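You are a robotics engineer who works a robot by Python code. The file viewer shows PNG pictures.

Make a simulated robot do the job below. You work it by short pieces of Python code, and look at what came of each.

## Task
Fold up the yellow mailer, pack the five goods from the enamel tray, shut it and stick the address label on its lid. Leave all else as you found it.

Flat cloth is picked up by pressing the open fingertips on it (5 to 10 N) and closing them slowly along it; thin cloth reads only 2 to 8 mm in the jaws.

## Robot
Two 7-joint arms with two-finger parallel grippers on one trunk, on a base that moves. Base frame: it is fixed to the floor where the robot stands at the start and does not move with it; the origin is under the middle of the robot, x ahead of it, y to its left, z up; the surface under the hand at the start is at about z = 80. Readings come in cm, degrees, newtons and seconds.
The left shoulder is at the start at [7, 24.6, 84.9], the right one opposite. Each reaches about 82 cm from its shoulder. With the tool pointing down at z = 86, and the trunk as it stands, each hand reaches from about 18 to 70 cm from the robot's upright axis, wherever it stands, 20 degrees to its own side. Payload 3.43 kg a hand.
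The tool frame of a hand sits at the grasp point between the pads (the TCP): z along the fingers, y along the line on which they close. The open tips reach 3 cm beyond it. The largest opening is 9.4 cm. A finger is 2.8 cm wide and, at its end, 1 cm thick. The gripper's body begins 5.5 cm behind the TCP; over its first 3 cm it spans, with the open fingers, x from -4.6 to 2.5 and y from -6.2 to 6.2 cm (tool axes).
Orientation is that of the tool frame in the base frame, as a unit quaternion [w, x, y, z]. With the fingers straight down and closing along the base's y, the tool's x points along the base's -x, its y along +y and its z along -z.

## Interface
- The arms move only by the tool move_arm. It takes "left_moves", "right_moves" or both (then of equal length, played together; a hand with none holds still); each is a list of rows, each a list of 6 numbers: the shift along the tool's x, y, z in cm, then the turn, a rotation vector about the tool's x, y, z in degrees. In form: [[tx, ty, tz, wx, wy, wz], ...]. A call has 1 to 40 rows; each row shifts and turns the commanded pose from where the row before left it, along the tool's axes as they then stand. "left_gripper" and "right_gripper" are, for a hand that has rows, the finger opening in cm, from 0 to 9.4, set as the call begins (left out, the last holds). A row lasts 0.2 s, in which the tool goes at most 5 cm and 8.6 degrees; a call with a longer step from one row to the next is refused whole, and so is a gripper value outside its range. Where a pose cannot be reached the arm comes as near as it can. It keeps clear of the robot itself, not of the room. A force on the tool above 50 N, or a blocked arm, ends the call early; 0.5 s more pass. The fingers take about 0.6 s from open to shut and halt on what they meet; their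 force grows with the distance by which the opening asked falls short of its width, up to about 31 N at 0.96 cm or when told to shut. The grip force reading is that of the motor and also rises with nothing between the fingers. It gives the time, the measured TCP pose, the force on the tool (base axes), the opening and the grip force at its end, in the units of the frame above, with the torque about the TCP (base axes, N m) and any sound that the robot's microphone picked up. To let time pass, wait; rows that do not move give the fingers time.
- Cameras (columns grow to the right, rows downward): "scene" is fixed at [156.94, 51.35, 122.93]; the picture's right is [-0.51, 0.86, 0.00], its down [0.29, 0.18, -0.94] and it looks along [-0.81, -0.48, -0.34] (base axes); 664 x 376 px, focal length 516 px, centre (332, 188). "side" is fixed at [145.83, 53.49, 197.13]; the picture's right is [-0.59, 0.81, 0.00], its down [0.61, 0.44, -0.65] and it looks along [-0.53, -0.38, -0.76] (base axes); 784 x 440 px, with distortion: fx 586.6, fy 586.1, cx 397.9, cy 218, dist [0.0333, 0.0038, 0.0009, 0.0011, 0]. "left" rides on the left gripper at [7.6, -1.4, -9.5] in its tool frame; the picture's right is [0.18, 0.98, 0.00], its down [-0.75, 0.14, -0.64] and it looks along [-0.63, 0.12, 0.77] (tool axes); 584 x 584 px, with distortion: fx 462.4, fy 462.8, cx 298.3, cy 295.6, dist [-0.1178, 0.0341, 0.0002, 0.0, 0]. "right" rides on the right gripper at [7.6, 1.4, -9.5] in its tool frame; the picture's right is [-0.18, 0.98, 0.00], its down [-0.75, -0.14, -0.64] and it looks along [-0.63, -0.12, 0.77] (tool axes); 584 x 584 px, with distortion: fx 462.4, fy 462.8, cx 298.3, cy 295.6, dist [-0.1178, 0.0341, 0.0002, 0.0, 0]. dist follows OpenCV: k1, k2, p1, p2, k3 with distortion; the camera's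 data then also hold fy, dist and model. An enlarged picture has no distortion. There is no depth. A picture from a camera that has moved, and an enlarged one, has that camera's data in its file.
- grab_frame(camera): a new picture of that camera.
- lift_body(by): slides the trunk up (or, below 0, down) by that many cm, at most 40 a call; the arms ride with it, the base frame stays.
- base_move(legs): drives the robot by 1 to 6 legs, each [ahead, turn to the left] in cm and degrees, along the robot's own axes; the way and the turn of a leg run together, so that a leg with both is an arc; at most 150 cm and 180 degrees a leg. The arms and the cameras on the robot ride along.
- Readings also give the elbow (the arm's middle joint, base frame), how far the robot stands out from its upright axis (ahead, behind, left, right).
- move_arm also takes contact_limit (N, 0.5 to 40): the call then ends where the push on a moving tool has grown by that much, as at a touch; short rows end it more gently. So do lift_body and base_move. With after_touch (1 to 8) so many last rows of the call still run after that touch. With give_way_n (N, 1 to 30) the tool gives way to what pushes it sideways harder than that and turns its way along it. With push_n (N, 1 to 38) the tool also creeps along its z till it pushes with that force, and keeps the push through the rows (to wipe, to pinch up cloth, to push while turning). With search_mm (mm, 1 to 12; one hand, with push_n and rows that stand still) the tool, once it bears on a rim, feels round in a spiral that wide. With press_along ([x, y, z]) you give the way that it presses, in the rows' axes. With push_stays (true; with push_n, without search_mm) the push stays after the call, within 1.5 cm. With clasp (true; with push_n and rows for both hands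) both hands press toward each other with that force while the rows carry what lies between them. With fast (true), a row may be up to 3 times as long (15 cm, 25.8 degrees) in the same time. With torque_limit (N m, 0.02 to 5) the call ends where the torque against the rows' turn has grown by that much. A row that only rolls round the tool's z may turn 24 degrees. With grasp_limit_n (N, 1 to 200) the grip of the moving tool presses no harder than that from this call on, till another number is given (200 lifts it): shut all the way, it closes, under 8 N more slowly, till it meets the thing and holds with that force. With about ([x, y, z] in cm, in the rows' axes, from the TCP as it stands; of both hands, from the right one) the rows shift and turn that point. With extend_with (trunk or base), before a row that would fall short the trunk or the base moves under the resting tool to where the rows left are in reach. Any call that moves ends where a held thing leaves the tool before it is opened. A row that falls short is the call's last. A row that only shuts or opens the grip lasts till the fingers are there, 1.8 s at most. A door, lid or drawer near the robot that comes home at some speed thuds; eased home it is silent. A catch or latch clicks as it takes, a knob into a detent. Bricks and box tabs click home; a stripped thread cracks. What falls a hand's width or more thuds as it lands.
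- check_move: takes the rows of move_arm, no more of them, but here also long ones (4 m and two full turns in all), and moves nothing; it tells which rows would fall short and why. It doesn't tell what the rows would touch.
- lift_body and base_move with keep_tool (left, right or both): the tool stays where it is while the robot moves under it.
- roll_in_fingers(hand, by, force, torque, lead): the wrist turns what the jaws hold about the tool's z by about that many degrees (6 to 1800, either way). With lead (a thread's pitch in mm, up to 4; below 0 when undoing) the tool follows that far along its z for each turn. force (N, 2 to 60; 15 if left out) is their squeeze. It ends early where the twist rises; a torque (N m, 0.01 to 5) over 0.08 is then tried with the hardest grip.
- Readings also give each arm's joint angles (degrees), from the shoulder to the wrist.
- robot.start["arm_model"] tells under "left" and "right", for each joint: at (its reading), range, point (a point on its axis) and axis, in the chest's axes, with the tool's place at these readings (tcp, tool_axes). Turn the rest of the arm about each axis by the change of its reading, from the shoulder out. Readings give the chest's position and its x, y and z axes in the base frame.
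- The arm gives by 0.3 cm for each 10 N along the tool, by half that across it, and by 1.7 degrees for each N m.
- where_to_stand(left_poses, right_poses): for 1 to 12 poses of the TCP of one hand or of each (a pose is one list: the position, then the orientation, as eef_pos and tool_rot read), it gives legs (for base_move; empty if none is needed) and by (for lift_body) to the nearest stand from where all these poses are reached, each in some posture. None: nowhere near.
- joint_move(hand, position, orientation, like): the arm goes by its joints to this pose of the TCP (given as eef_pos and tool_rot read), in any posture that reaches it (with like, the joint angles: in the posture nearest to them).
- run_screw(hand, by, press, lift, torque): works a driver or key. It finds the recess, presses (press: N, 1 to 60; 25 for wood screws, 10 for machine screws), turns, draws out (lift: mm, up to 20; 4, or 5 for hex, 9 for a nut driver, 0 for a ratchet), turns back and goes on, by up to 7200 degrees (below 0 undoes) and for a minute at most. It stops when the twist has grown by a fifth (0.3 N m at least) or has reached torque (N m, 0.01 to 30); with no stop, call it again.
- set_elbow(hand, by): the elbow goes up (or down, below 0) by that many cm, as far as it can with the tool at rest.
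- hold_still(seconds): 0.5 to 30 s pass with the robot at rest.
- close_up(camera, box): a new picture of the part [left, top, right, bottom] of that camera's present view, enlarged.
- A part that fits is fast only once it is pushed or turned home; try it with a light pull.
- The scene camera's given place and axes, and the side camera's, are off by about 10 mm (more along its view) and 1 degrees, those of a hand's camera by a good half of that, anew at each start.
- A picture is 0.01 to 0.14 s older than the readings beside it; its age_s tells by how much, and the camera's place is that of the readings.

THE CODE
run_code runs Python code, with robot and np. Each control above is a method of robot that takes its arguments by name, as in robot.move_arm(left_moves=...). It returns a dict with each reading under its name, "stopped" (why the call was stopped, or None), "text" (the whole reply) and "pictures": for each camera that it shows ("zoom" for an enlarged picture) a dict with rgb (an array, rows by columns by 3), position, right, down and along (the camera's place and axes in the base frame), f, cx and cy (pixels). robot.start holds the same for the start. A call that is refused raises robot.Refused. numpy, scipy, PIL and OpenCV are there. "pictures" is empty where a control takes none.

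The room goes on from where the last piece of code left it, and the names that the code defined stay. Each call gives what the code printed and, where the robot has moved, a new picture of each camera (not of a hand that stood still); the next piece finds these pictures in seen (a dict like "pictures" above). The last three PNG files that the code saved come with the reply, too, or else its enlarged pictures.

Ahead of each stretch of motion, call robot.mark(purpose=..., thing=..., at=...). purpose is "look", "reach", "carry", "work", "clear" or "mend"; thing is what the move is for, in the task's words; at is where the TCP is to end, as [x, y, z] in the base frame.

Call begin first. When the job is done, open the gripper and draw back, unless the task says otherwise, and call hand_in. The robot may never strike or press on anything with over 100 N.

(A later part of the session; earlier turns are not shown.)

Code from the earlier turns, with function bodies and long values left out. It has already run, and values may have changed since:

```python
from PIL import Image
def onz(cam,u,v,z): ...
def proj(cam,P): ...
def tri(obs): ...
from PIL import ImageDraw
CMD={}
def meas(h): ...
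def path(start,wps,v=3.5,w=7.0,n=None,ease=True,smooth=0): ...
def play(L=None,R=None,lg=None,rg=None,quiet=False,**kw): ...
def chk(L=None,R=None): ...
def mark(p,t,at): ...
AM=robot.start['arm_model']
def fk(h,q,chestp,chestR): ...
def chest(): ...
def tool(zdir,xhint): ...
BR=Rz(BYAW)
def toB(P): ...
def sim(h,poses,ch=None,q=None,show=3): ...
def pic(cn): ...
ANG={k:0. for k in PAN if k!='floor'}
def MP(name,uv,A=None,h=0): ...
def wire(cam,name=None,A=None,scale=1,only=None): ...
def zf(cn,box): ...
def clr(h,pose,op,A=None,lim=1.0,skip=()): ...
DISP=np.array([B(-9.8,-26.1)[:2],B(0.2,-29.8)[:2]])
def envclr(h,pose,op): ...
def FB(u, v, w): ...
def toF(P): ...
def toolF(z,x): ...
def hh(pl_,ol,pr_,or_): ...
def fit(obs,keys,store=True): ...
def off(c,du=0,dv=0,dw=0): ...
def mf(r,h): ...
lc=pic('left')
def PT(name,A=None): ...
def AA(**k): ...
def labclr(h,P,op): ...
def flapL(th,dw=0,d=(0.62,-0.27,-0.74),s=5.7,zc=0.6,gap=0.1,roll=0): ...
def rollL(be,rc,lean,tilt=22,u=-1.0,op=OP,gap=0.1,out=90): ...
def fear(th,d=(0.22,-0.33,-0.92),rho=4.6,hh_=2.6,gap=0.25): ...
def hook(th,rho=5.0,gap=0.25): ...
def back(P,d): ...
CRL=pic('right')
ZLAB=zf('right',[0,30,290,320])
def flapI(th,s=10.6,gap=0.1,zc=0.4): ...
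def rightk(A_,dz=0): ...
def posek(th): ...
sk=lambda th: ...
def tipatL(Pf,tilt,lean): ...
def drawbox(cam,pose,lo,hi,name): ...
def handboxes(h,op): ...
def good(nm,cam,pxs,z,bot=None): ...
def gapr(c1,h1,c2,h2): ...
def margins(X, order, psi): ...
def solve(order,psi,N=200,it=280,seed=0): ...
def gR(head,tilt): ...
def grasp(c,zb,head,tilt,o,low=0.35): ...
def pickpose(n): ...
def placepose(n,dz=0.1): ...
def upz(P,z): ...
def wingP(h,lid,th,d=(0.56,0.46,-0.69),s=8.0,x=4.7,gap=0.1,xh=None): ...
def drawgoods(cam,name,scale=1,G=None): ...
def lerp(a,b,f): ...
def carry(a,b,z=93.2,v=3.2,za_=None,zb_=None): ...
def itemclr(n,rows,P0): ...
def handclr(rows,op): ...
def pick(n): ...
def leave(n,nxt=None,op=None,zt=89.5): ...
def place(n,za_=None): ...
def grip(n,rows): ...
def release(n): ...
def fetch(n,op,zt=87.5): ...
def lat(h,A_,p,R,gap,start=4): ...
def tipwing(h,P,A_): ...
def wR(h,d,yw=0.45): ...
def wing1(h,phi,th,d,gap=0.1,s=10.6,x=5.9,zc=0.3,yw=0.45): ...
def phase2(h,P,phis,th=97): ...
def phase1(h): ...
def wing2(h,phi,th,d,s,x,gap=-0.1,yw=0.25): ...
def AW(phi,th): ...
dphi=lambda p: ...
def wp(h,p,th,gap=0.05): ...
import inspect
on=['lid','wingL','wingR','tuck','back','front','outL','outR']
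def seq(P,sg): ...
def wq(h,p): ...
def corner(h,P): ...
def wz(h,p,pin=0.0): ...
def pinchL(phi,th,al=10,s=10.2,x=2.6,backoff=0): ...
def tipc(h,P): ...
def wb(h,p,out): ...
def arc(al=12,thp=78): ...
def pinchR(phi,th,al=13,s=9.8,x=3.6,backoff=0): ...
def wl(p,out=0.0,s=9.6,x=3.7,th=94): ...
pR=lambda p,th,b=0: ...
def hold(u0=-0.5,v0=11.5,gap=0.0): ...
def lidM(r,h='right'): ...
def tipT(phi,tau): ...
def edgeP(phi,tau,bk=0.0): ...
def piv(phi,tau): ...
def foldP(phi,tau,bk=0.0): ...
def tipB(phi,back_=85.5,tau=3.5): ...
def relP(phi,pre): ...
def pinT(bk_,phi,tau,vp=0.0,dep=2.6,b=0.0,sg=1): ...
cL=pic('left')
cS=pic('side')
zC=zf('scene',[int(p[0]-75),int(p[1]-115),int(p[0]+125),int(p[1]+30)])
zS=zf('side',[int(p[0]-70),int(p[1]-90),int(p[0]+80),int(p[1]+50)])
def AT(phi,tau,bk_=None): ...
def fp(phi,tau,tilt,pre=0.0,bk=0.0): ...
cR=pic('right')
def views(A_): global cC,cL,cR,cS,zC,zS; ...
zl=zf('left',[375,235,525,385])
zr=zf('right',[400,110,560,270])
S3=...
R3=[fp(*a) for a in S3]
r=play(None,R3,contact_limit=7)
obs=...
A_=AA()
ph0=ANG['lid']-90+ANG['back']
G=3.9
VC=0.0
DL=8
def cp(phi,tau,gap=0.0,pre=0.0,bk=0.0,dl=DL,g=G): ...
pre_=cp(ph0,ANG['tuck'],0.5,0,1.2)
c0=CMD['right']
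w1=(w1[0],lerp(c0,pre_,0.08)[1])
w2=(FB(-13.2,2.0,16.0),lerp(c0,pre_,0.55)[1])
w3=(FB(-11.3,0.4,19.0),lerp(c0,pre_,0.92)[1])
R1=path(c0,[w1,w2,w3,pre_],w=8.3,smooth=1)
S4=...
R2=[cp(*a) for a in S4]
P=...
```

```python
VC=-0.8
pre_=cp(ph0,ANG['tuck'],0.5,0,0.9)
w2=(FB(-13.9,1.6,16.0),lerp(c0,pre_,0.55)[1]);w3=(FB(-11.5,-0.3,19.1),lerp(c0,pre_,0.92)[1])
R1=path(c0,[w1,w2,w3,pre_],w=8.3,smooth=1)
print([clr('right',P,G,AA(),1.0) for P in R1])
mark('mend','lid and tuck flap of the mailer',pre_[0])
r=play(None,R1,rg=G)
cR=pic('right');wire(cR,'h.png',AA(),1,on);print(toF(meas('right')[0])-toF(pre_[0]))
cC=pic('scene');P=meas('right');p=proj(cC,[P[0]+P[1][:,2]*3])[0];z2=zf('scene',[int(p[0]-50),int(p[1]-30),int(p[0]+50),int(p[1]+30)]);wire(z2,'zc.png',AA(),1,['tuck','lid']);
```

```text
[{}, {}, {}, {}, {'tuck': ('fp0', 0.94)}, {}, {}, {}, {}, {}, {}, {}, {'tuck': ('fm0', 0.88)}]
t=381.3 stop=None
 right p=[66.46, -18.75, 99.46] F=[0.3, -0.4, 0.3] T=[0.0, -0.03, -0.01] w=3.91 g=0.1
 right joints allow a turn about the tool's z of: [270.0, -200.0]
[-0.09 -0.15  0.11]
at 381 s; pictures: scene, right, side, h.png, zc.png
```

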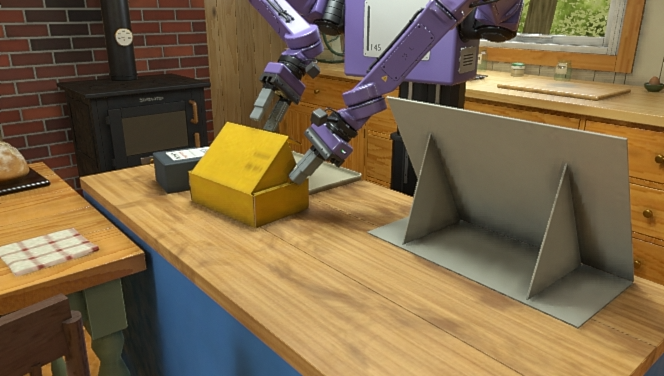

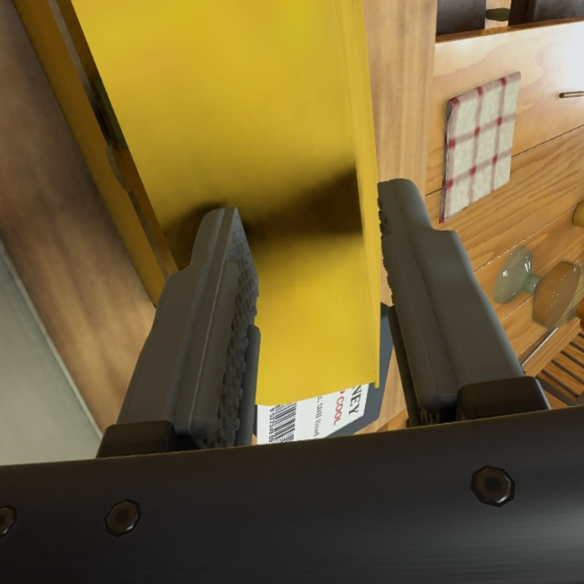

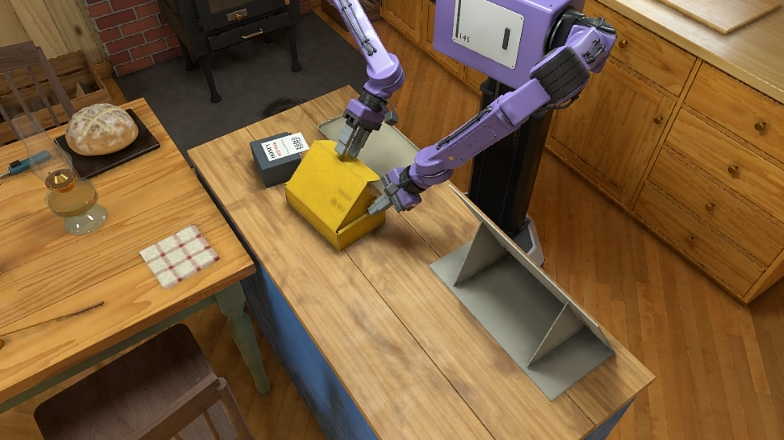

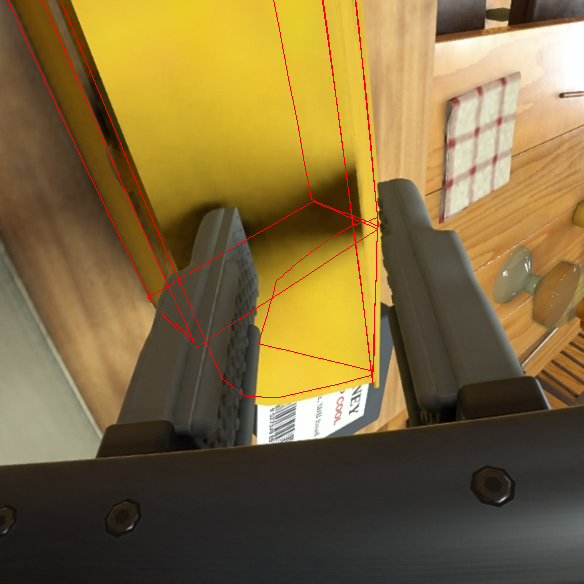

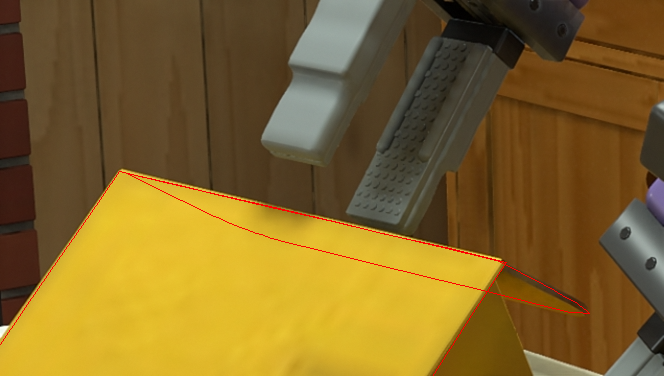

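```python
S4=[(ph0,74,0.5,0),(ph0+0.3,81,0.45,0.1),(ph0+1,89,0.4,0.2),(ph0+2.2,96,0.3,0.28),(51.5,101,0.2,0.3),(54,103,0.1,0.3),(56.5,103.5,0,0.3),(58.8,104,-0.1,0.3),(60,104,-0.15,0.3),(60,104,-0.15,0.3),(60,104,-0.15,0.3),(60,104,-0.15,0.3)]
R2=[cp(*a) for a in S4]
mark('work','lid and tuck flap of the mailer',R2[-1][0])
r=play(None,R2)
print(mf(r,'right'),toF(meas('right')[0])-toF(R2[-1][0]),mf(r,'left'))
A_=AT(60,104);views(A_)
zl=zf('left',[375,235,525,385]);Image.fromarray(np.hstack([zl['rgb'],wire(zl,None,A_,1,['tuck','front','lid'])])).save('zs.png')
```

```text
! right off by [-0.16 -0.11  0.32] 0.4 deg
t=383.7 stop=None
 right p=[66.48, -18.74, 94.08] F=[-3.4, -0.3, 2.4] T=[-0.04, 0.1, -0.06] w=3.91 g=0.0
 right joints allow a turn about the tool's z of: [250.0, -120.0]
[-2.86 -1.    2.49] [-0.14 -0.14  0.32] [ 1.85  1.21 15.41]
at 384 s; pictures: scene, right, side, zc.png, h.png, zs.png
```

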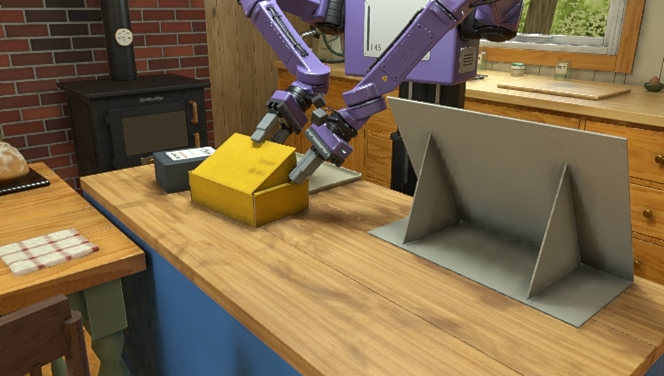

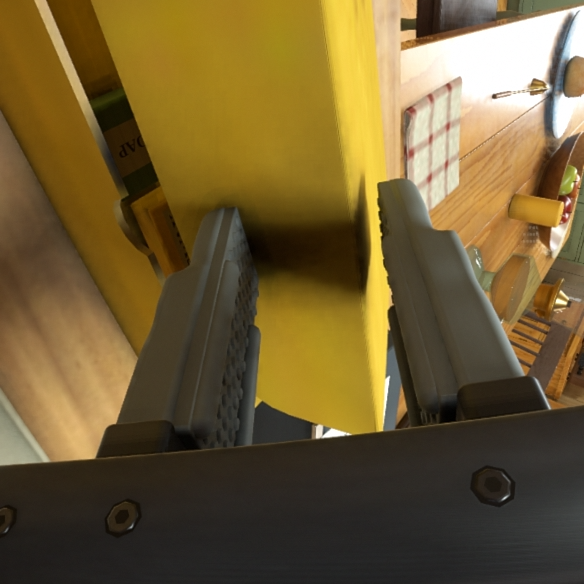

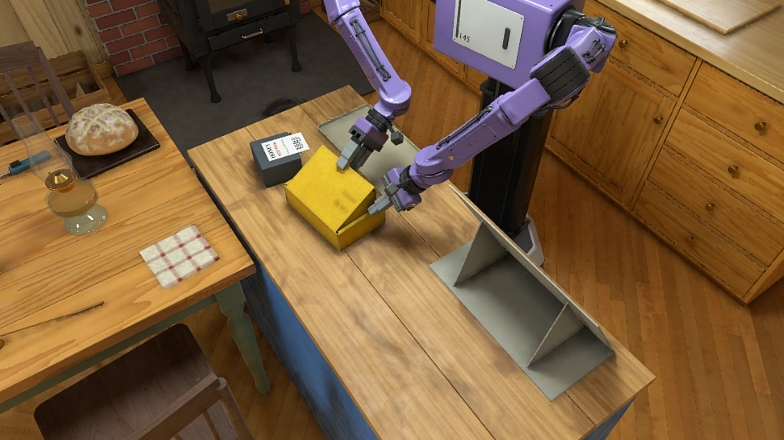

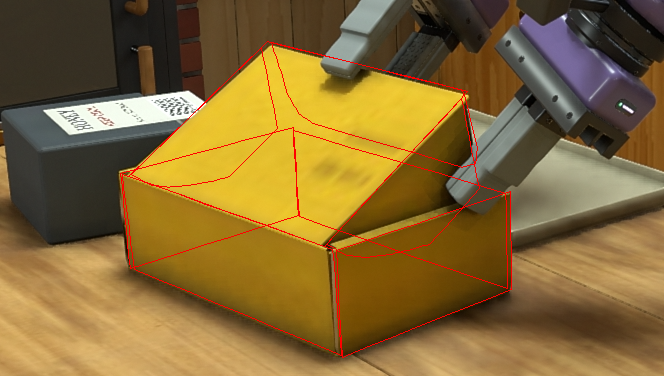

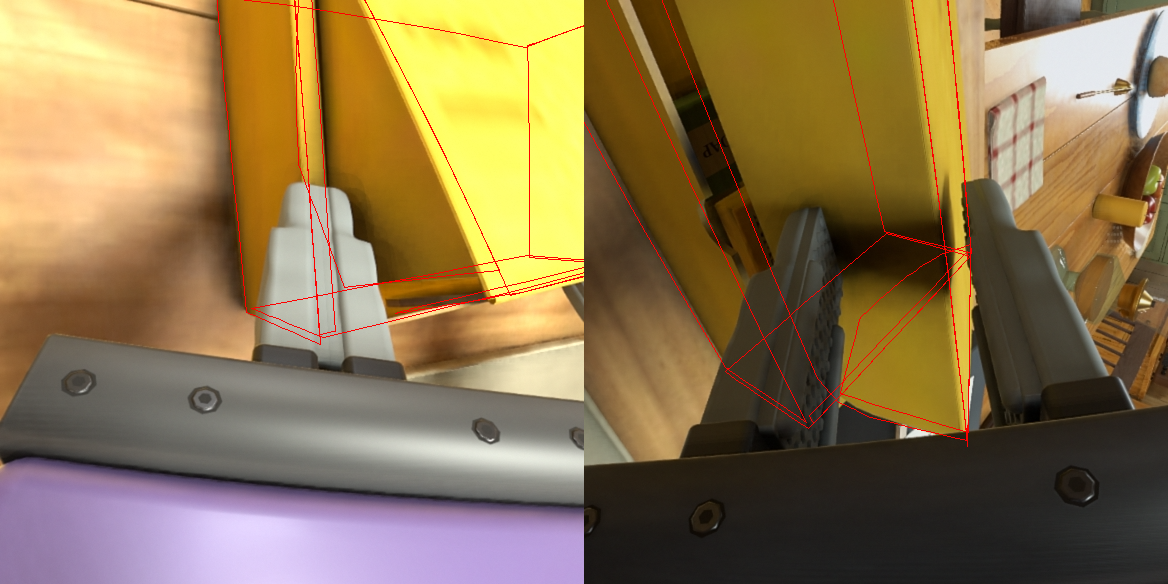

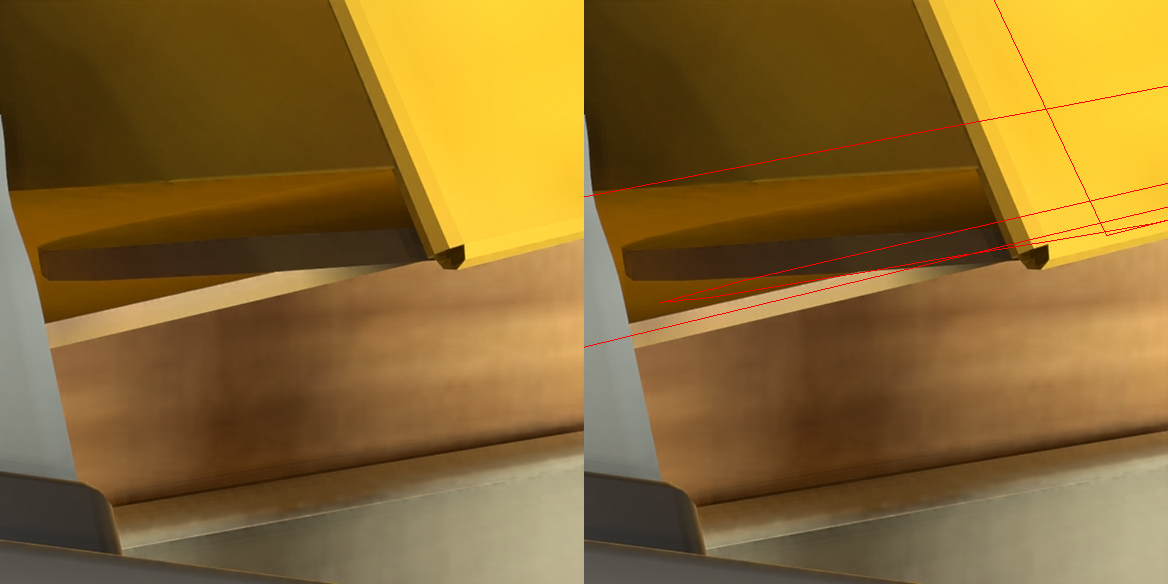

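```python
S5=[(61.3,103.8,-0.15,0.3),(63.5,103.3,-0.15,0.3),(66,102.8,-0.15,0.3),(68.5,102.2,-0.15,0.3),(70.3,101.6,-0.15,0.3),(71.2,101.3,-0.15,0.3),(71.2,101.3,-0.15,0.3),(71.2,101.3,-0.15,0.3)]
R3=[cp(*a) for a in S5]
print(clr('right',R3[-1],G,AT(71,101.3),0.9),hh(meas('left'),0,R3[-1],G))
mark('work','lid and tuck flap of the mailer',R3[-1][0])
r=play(None,R3,contact_limit=9)
print(mf(r,'right'),toF(meas('right')[0])-toF(R3[-1][0]),mf(r,'left'))
A_=AT(70.5,102);views(A_)
```

```text
{'front': ('fm0', 0.17), 'lid': ('fp0', -0.02), 'tuck': ('fm0', -0.03)} ('cam', 3.1)
t=385.7 stop=None
 right p=[65.22, -18.41, 91.08] F=[-2.0, 0.7, 1.4] T=[-0.02, 0.05, -0.04] w=3.88 g=0.0
 right joints allow a turn about the tool's z of: [230.0, -100.0]
[-2.43 -0.67  1.77] [-0.25 -0.06  0.2 ] [ 1.91  1.31 15.49]
at 386 s; pictures: scene, right, side, zc.png, zs.png, h.png
```

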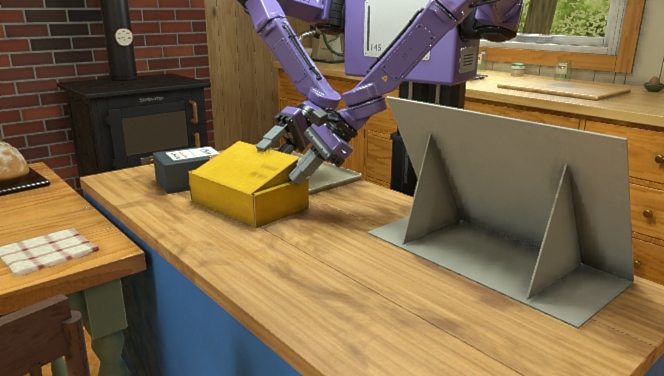

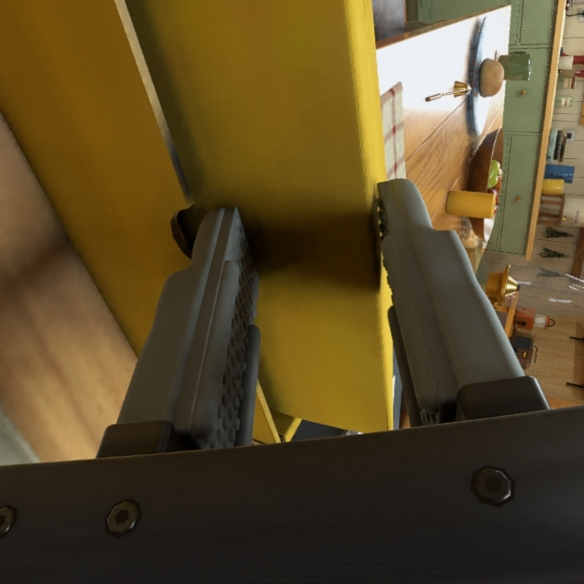

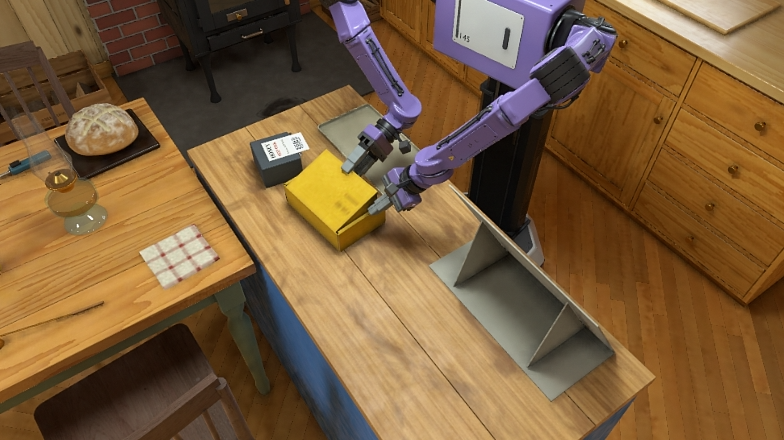

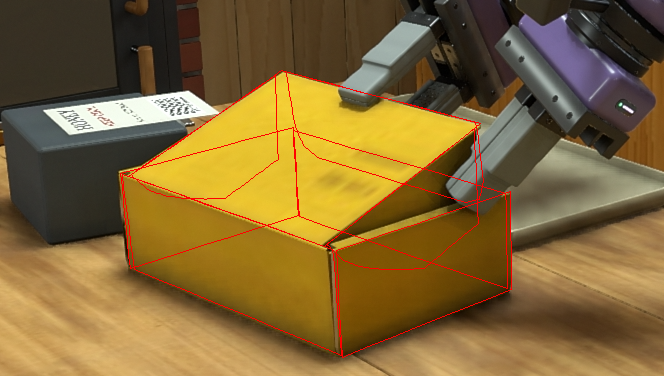

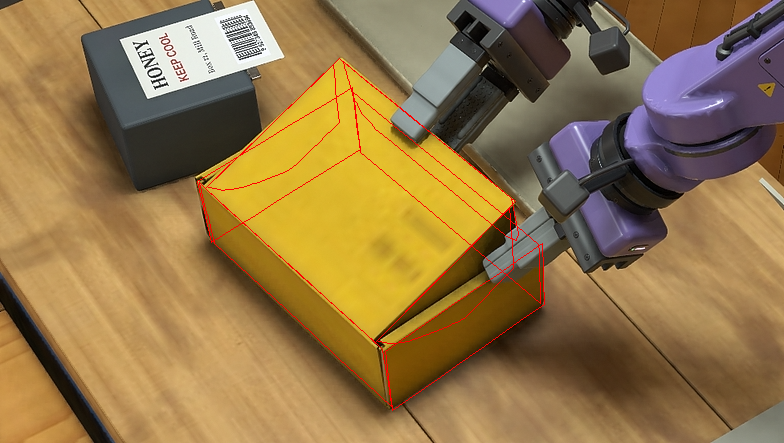

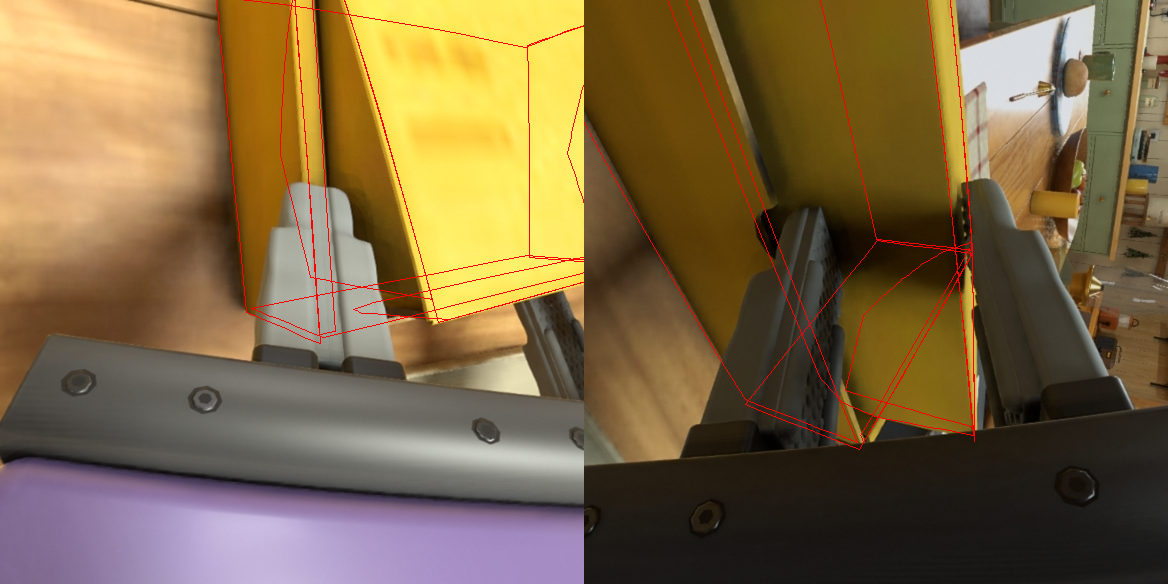

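```python
def up(phi,a,su,dn=0.0):
    A=AT(phi,95);R=toolF((np.sin(np.radians(a)),0,-np.cos(np.radians(a))),(0,1,0))
    sy=np.sign(R[2,1]);return off((MP('lid',(14.3+su,VC),A,h=-0.15)[0]-R@np.array([0,sy*G/2,3]),R),0,0,-dn)
P=CMD['right'];sy=np.sign(P[1][2,1]);Rp,t=PT('lid',AT(71.2,101));print((toB(P[0]+P[1]@np.array([0,sy*G/2,3]))-t)@Rp-[14.3,0,0])
S6=[(71.3,57,12.85,0.15),(71.6,50,12.85,0.15),(72.3,43,12.9,0.15),(74,38,12.95,0.15),(77,36,13,0.15),(80.5,36,13,0.15),(84,36,13,0.15),(87,36,13,0.15),(89,36,13,0.15),(90.5,36,13,0.2),(91.3,36,13,0.2),(91.3,36,13,0.2),(91.3,36,13,0.2)]
R4=[up(*a) for a in S6]
for a,P in zip(S6,R4): print(a[:2],toF(P[0]),clr('right',P,G,AT(a[0],100-max(0,a[0]-72)*0.6),0.9),hh(meas('left'),0,P,G))
print(chk(None,R4));sim('right',R4,show=6)
```

```text
[12.79 -0.8  -0.  ]
(71.3, 57) [-8.19 -0.8  11.26] {'front': ('fm0', 0.2), 'lid': ('fp0', 0.01), 'tuck': ('fm0', 0.24)} ('cam', 3.1)
(71.6, 50) [-8.19 -0.8  11.63] {'front': ('fm0', 0.69), 'lid': ('fp0', 0.01), 'tuck': ('fp0', 0.54)} ('cam', 3.1)
(72.3, 43) [-8.21 -0.8  11.93] {'lid': ('fp0', 0.05), 'tuck': ('fp0', 0.69)} ('cam', 3.2)
(74, 38) [-8.28 -0.8  11.87] {'lid': ('fp0', 0.09), 'tuck': ('fp0', 0.79)} ('cam', 3.2)
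(77, 36) [-8.46 -0.8  11.35] {'lid': ('fp0', 0.13), 'tuck': ('fp0', 0.85)} ('cam', 3.0)
(80.5, 36) [-8.63 -0.8  10.57] {'lid': ('fp0', 0.13), 'tuck': ('fp0', 0.89)} ('cam', 2.8)
(84, 36) [-8.74 -0.8   9.79] {'lid': ('fp0', 0.12)} ('cam', 2.6)
(87, 36) [-8.81 -0.8   9.11] {'lid': ('fp0', 0.12)} ('cam', 2.5)
(89, 36) [-8.83 -0.8   8.65] {'lid': ('fp0', 0.12)} ('cam', 2.5)
(90.5, 36) [-8.83 -0.8   8.26] {'lid': ('fp0', 0.08)} ('cam', 2.5)
(91.3, 36) [-8.83 -0.8   8.08] {'lid': ('fp0', 0.08)} ('cam', 2.4)
(91.3, 36) [-8.83 -0.8   8.08] {'lid': ('fp0', 0.08)} ('cam', 2.4)
(91.3, 36) [-8.83 -0.8   8.08] {'lid': ('fp0', 0.08)} ('cam', 2.4)
every row is in reach
5 [109.  23.  47. 113.  31.  69.   5.] err 0.01 stand 20.8 elb [-32. -35.  47.] wr [-27. -10.  26.] d 39.4
11 [105.  22.  46. 112.  28.  68.   8.] err 0.00 stand 21.0 elb [-32. -35.  45.] wr [-27. -10.  23.] d 40.2
12 [105.  22.  46. 112.  28.  68.   8.] err 0.00 stand 21.0 elb [-32. -35.  45.] wr [-27. -10.  23.] d 40.2
at 386 s; pictures: scene, side
```

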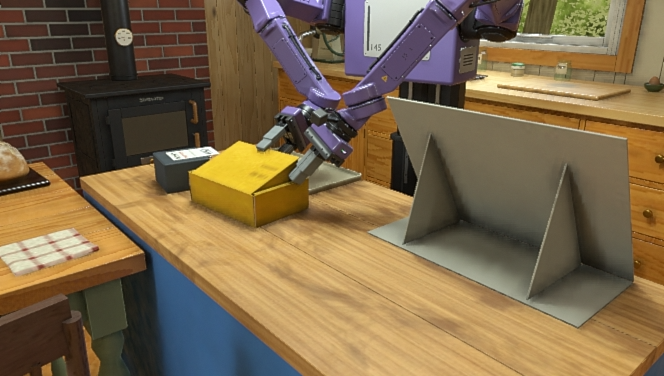

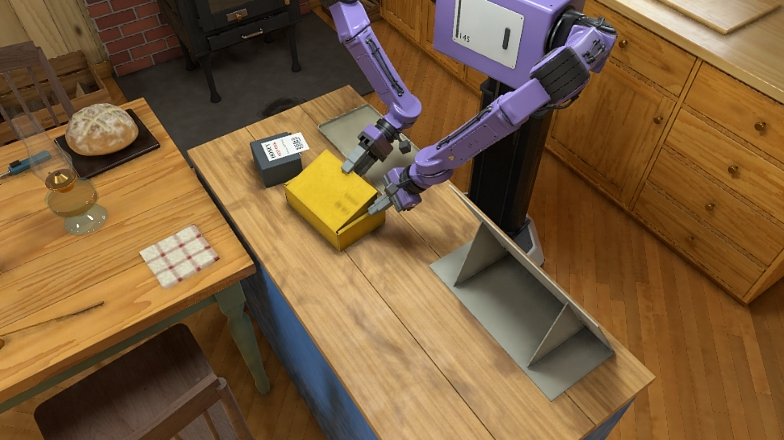

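```python
mark('work','lid of the mailer',R4[-1][0])
r=play(None,R4,contact_limit=8)
P=meas('right');print(mf(r,'right'),toF(P[0])-toF(R4[-1][0]),mf(r,'left'),toF(P[0]+P[1]@np.array([0,sy*G/2,3])))
A_=AT(90,88);views(A_)
```

```text
t=388.8 stop=None
 right p=[64.63, -18.35, 88.18] F=[-0.3, 0.3, 2.0] T=[-0.04, -0.03, 0.03] w=3.93 g=0.2
 right joints allow a turn about the tool's z of: [250.0, -150.0]
[-0.4   0.55  1.23] [-0.16 -0.12  0.1 ] [ 1.66  0.58 16.09] [-5.65 -0.9   6.91]
at 389 s; pictures: scene, right, side, zc.png, zs.png, h.png
```

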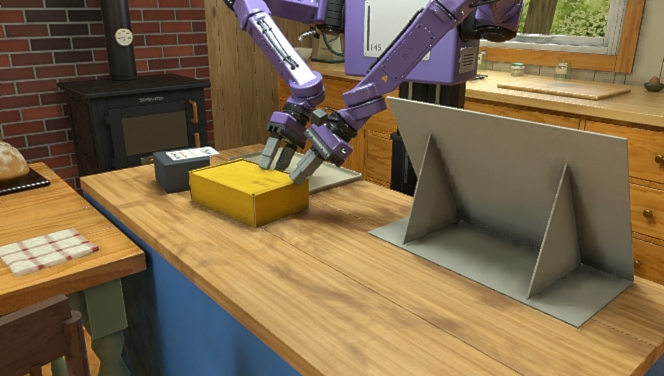

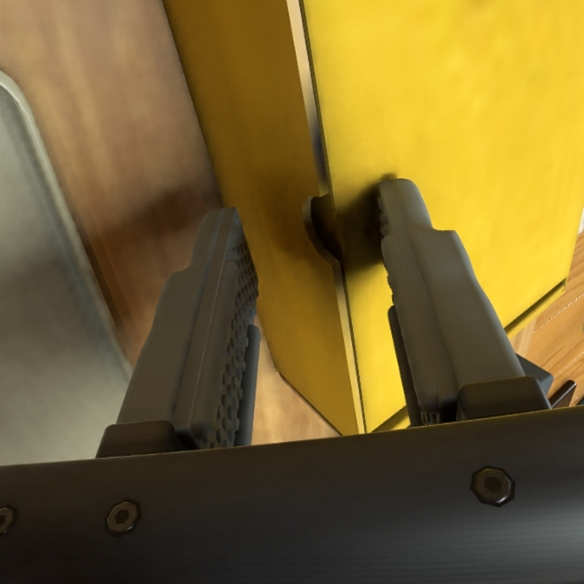

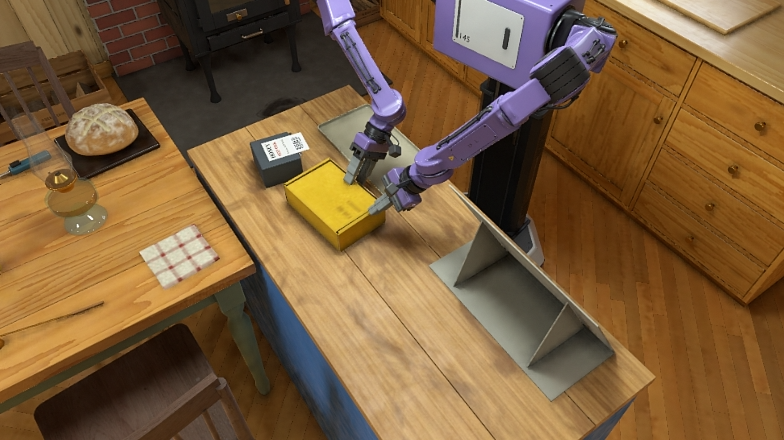

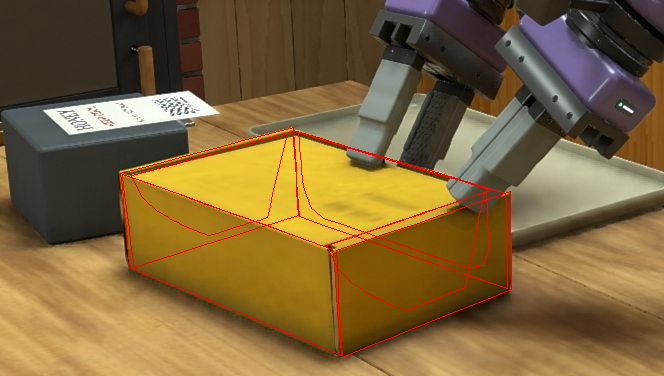

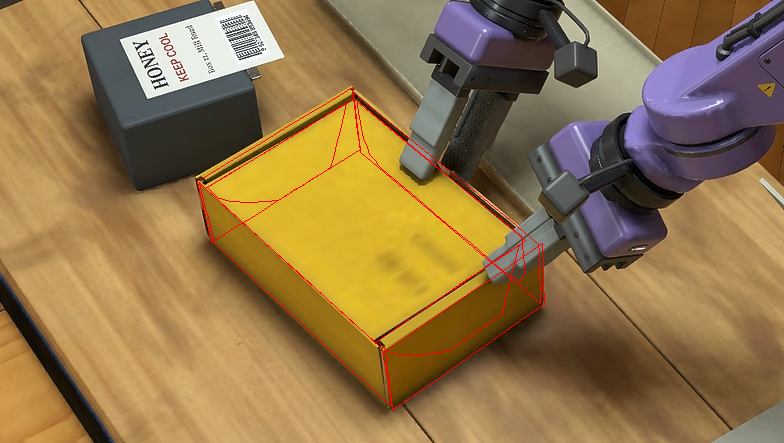

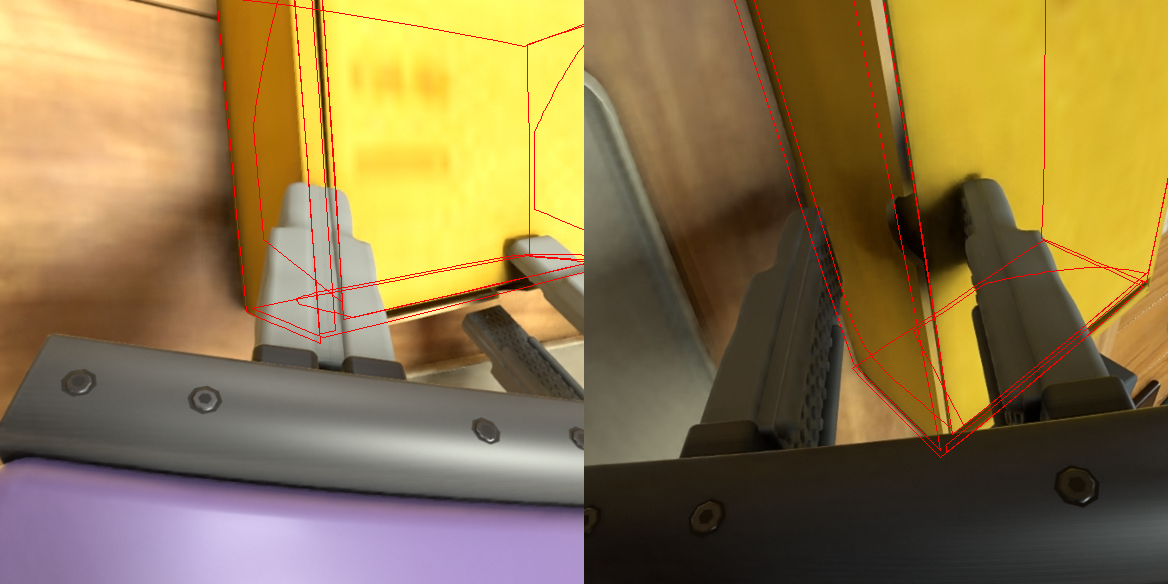

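```python
ANG.update(lid=92.5,tuck=88)
lc=(np.array(aNL)+aNR+aFL+aFR)/4 if len(aNL)==3 else np.append((np.array(aNL)+aNR+aFL+aFR)/4,87.6)
print(aNL,aNR,aFL,aFR,lc,DISP);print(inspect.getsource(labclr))
p=proj(cS,[lc])[0];zLs=zf('side',[int(p[0]-45),int(p[1]-25),int(p[0]+45),int(p[1]+35)])
p=proj(cC,[lc])[0];zLc=zf('scene',[int(p[0]-50),int(p[1]-20),int(p[0]+50),int(p[1]+40)])
Image.fromarray(zLs['rgb']).save('zs.png');Image.fromarray(zLc['rgb']).save('zc.png')
Image.fromarray(np.hstack([CRL['rgb'],ZLAB['rgb']])).save('h.png')
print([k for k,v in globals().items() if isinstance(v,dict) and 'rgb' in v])
```

```text
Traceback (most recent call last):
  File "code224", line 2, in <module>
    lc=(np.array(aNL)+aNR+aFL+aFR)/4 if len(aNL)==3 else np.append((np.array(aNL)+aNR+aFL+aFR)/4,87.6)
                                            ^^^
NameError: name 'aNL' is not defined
at 389 s; pictures: none, as the robot has not moved
```

```python
LB=np.array([(64.84,-35.18,87.6),(61.24,-41.79,87.6),(71.12,-47.24,87.6),(74.9,-40.63,87.6)]);lc=LB.mean(0)
print(lc,DISP);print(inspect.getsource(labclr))
p=proj(cS,[lc])[0];zLs=zf('side',[int(p[0]-45),int(p[1]-25),int(p[0]+45),int(p[1]+35)])
p=proj(cC,[lc])[0];zLc=zf('scene',[int(p[0]-50),int(p[1]-20),int(p[0]+50),int(p[1]+40)])
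Image.fromarray(zLs['rgb']).save('zs.png');Image.fromarray(zLc['rgb']).save('zc.png')
Image.fromarray(np.hstack([CRL['rgb'],ZLAB['rgb']])).save('h.png')
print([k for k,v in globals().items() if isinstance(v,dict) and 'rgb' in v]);print(proj(zLs,LB),proj(zLc,LB))
```

```text
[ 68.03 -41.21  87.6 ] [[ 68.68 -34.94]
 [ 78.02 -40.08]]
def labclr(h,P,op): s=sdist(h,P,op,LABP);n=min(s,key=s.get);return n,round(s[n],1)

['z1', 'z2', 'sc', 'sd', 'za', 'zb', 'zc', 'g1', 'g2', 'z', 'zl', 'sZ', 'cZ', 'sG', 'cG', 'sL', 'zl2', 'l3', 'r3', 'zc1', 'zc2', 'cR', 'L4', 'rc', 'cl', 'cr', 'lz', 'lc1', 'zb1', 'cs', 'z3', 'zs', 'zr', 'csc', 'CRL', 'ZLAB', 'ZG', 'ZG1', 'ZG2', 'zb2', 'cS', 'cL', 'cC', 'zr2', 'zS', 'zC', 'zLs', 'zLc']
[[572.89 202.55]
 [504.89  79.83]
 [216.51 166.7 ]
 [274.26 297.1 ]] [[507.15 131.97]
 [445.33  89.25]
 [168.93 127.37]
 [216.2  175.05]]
at 389 s; pictures: zs.png, zc.png, h.png
```

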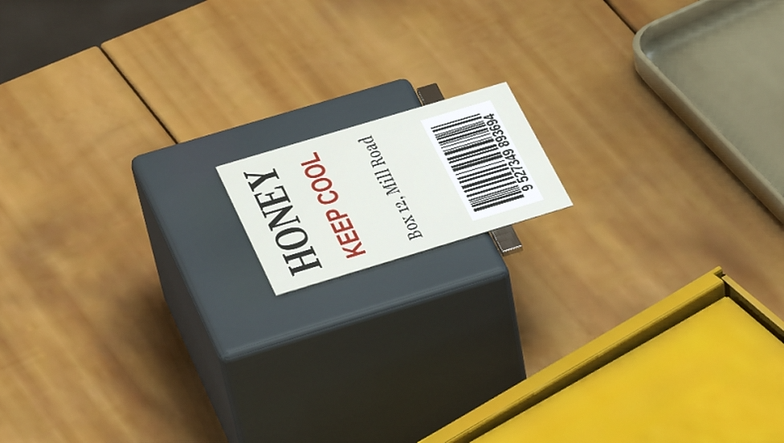

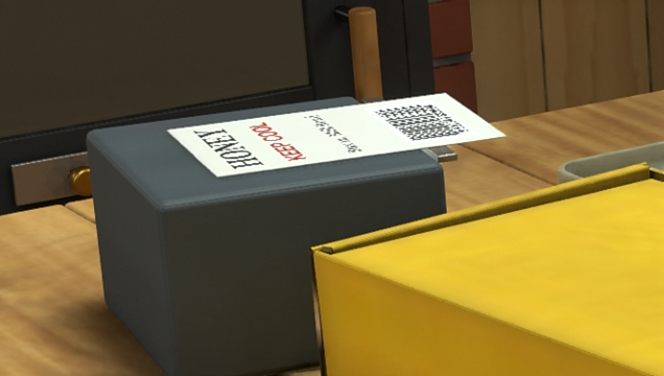

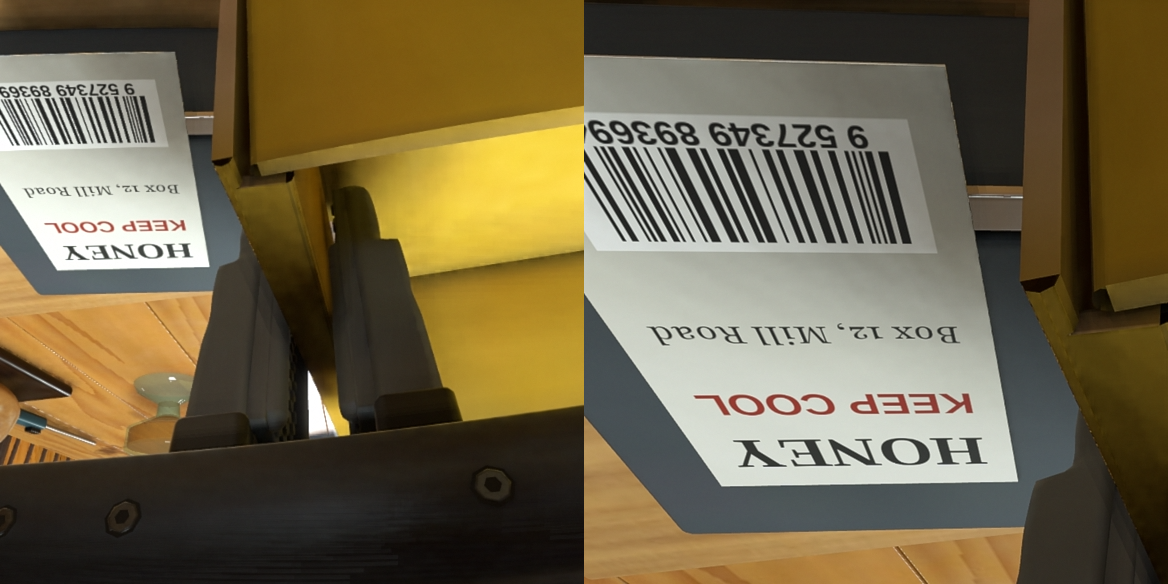

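```python
zT=zf('side',[300,80,460,210]);Image.fromarray(zT['rgb']).save('zs.png')
zT2=zf('scene',[230,130,380,215]);Image.fromarray(zT2['rgb']).save('zc.png')
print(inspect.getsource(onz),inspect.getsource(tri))
# rim seen in the right hand picture and in the side picture
for z_ in(81,81.5,82,82.5): print(z_,onz(zLs,(634,45),z_),onz(cR,(3,72),z_),onz(cR,(130,385),z_))
```

```text
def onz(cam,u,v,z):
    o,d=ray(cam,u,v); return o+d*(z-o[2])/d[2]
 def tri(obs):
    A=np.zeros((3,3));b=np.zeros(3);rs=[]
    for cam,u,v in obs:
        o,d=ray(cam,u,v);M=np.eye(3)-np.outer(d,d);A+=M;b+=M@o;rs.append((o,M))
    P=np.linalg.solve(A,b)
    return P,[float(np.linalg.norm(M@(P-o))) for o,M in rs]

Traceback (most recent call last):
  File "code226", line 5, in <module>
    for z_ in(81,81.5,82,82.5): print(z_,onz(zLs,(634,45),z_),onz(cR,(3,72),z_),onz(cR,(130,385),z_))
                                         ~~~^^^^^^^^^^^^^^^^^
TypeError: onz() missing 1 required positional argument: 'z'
at 389 s; pictures: zs.png, zc.png
```

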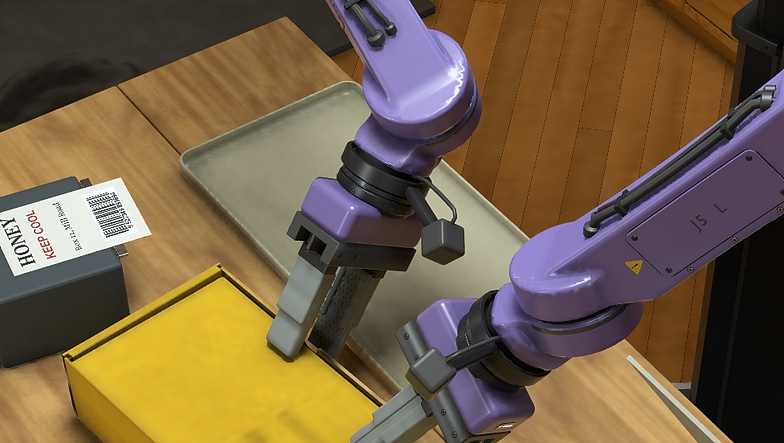

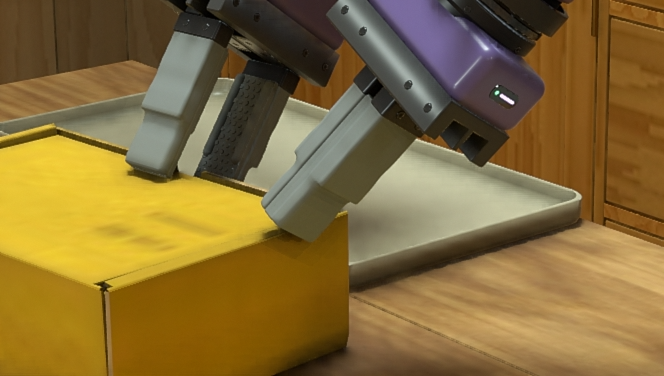

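```python
b=onz(zT2,581,220,80);print('foot',b)
for z_ in(81.2,81.6,82): print(z_,onz(zT2,581,195,z_),onz(zT,181,158,z_),onz(zT,352,82,z_),onz(cR,130,385,z_))
eL=(LB[3]+LB[2]-LB[0]-LB[1]);LEN=np.linalg.norm(eL)/2;eL/=np.linalg.norm(eL);NE=(LB[0]+LB[1])/2;print(eL,LEN,NE,np.degrees(np.arctan2(eL[1],eL[0])),np.linalg.norm(LB[0]-LB[1]))
def lvl(P0,e,tilt,dep,b=0.0):
    a=np.radians(tilt);z=e*np.cos(a)-np.array([0,0,1.])*np.sin(a);R=tool(z,np.cross([0,0,1.],e))
    return (P0+z*(dep-3-b),R)
for tilt in(0,4,8):
    g=lvl(NE,eL,tilt,1.8);pre=lvl(NE,eL,tilt,1.8,3.5)
    w1=off(CMD['right'],-1.5,-1,2.2);w2=(pre[0]+np.array([0.5,6,4.5]),lerp(CMD['right'],pre,0.6)[1])
    ps=path(CMD['right'],[w1,w2,pre,g],w=8,smooth=1)
    print(tilt,envclr('right',pre,2.5),envclr('right',g,2.5),chk(None,ps));q=sim('right',ps,show=100);print(np.round(fk('right',q,*chest())[2],1)[3:])
print(AM['right']['point'],AM['right']['axis'])
```

```text
foot [45.46 -5.68 80.  ]
81.2 [44.6  -6.15 81.2 ] [ 51.35 -44.69  81.2 ] [ 34.33 -38.93  81.2 ] [ 59.13 -22.85  81.2 ]
81.6 [45.69 -5.59 81.6 ] [ 51.67 -44.35  81.6 ] [ 34.72 -38.61  81.6 ] [ 59.21 -22.52  81.6 ]
82 [46.77 -5.04 82.  ] [ 52.   -44.01  82.  ] [ 35.1  -38.29  82.  ] [ 59.3  -22.18  82.  ]
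[ 0.88 -0.48  0.  ] 11.362367711001086 [ 63.04 -38.48  87.6 ] -28.662777213669003 7.5267589306420595
0 tab 2.2(body2) disp 4.9(fm0) tab 2.2(body2) disp 1.4(fm0) every row is in reach
9 [ 97.   6.   8. 109. -29. 131.  38.] err 0.00 stand 38.3 elb [-30. -29.  41.] wr [-34. -23.   8.] d 41.3
[[ 48.2 -34.5 120.6]
 [ 49.2 -33.  109.6]
 [ 45.3 -28.8  87.6]
 [ 50.1 -31.4  87.6]]
4 tab 3.1(body2) disp 5.0(fm0) tab 2.9(body2) disp 1.5(fm0) every row is in reach
9 [ 99.  10.  10. 111. -29. 126.  38.] err 0.00 stand 38.4 elb [-30. -31.  42.] wr [-34. -23.   9.] d 40.3
[[ 47.7 -36.3 121.7]
 [ 48.9 -34.3 110.8]
 [ 45.4 -28.8  89. ]
 [ 50.2 -31.4  88.6]]
8 tab 4.1(body2) disp 5.0(fp0) tab 3.6(body2) disp 1.6(fp0) every row is in reach
8 [101.  14.  12. 114. -28. 120.  38.] err 0.00 stand 38.5 elb [-31. -32.  43.] wr [-34. -24.  10.] d 39.3
[[ 47.1 -38.2 122.6]
 [ 48.5 -35.7 111.9]
 [ 45.5 -28.9  90.4]
 [ 50.3 -31.5  89.6]]
[[6.99, -17.71, 0.01], [6.99, -24.63, 0.01], [8.55, -23.84, 8.51], [14.74, -23.48, 28.04], [23.54, -27.25, 33.68], [43.21, -36.96, 39.67], [43.21, -36.96, 34.17]] [[0.0, -1.0, -0.0001], [0.9836, 0.0, -0.1804], [0.1796, 0.0908, 0.9795], [0.4771, 0.8628, -0.1675], [0.8649, -0.4271, 0.2635], [0.3366, -0.7979, -0.5], [0.0005, 0.0001, -1.0]]
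at 389 s; pictures: scene, side
```

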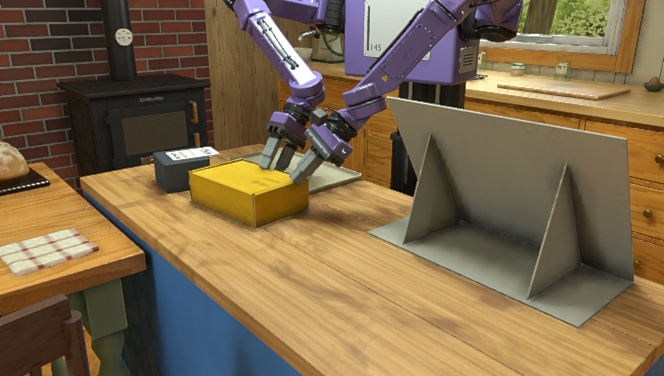

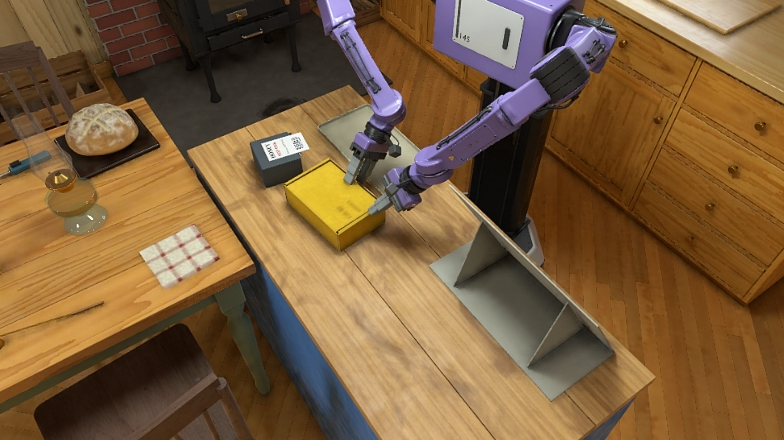

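```python
def drawbox(cam,P,lo,hi,d,col):
    import itertools
    C=np.array(list(itertools.product(*zip(lo,hi))),float);uv=proj(cam,P[0]+C@P[1].T)
    for i in range(8):
        for j in range(i):
            if (C[i]!=C[j]).sum()==1: d.line([tuple(uv[i]),tuple(uv[j])],fill=col)
P=meas('right');p=proj(cC,[P[0]-P[1][:,2]*7])[0];zz=zf('scene',[int(p[0]-45),int(p[1]-28),int(p[0]+45),int(p[1]+28)])
im=Image.fromarray(zz['rgb']);d=ImageDraw.Draw(im);drawbox(zz,P,(-2.5,-5,-8.5),(2.5,5,-5.5),d,(255,0,0));im.save('zc.png')
p=proj(cS,[P[0]-P[1][:,2]*7])[0];zz=zf('side',[int(p[0]-45),int(p[1]-28),int(p[0]+45),int(p[1]+28)])
im=Image.fromarray(zz['rgb']);d=ImageDraw.Draw(im);drawbox(zz,P,(-2.5,-5,-8.5),(2.5,5,-5.5),d,(255,0,0));im.save('zs.png')
TL=3.0
g=lvl(NE,eL,TL,1.8);pre=lvl(NE,eL,TL+2,1.8,3.6)
c0=CMD['right'];w1=off(c0,-1.3,-0.3,1.8);w2=(pre[0]+np.array([0.8,6,3.2]),lerp(c0,pre,0.62)[1])
R1=path(c0,[w1,w2,pre],v=3.2,w=7.5,smooth=1)
for P in R1: print(np.round(P[0],1),clr('right',P,G,AA(),1.5),envclr('right',P,2.6),labclr('right',P,2.6),hh(meas('left'),0,P,2.6))
print(chk(None,R1))
```

```text
[ 63.9 -18.8  89.2] {'front': ('fp0', 1.38), 'lid': ('fp0', 0.98), 'tuck': ('fp0', 1.05)} tab 5.5(fm0) disp 14.2(fp0) ('fp0', 14.5) ('cam', 3.3)
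[ 62.9 -20.5  90. ] {} tab 6.3(fm0) disp 12.6(fp0) ('fp0', 12.7) ('cam', 5.1)
[ 62.  -23.   90.4] {} tab 6.8(fm0) disp 10.5(fp0) ('fp0', 10.2) ('cam', 7.5)
[ 61.1 -25.6  90.7] {} tab 7.1(fm0) disp 8.8(fp0) ('fp0', 7.8) ('cam', 10.1)
[ 60.3 -28.2  90.9] {} tab 7.5(fm0) disp 7.8(fp0) ('fp0', 5.8) ('cam', 12.6)
[ 59.7 -30.7  90.6] {} tab 7.5(fm0) disp 7.3(fp0) ('fm0', 4.3) ('cam', 14.6)
[ 59.3 -32.9  89.8] {} tab 6.4(body) disp 6.5(fp0) ('fm0', 3.3) ('cam', 16.5)
[ 59.  -34.8  88.7] {} tab 4.6(body2) disp 5.7(fp0) ('fm0', 2.5) ('cam', 18.1)
[ 58.8 -36.2  88. ] {} tab 3.4(body2) disp 5.1(fp0) ('fm0', 2.2) ('cam', 19.4)
every row is in reach
at 389 s; pictures: scene, side, zc.png, zs.png
```

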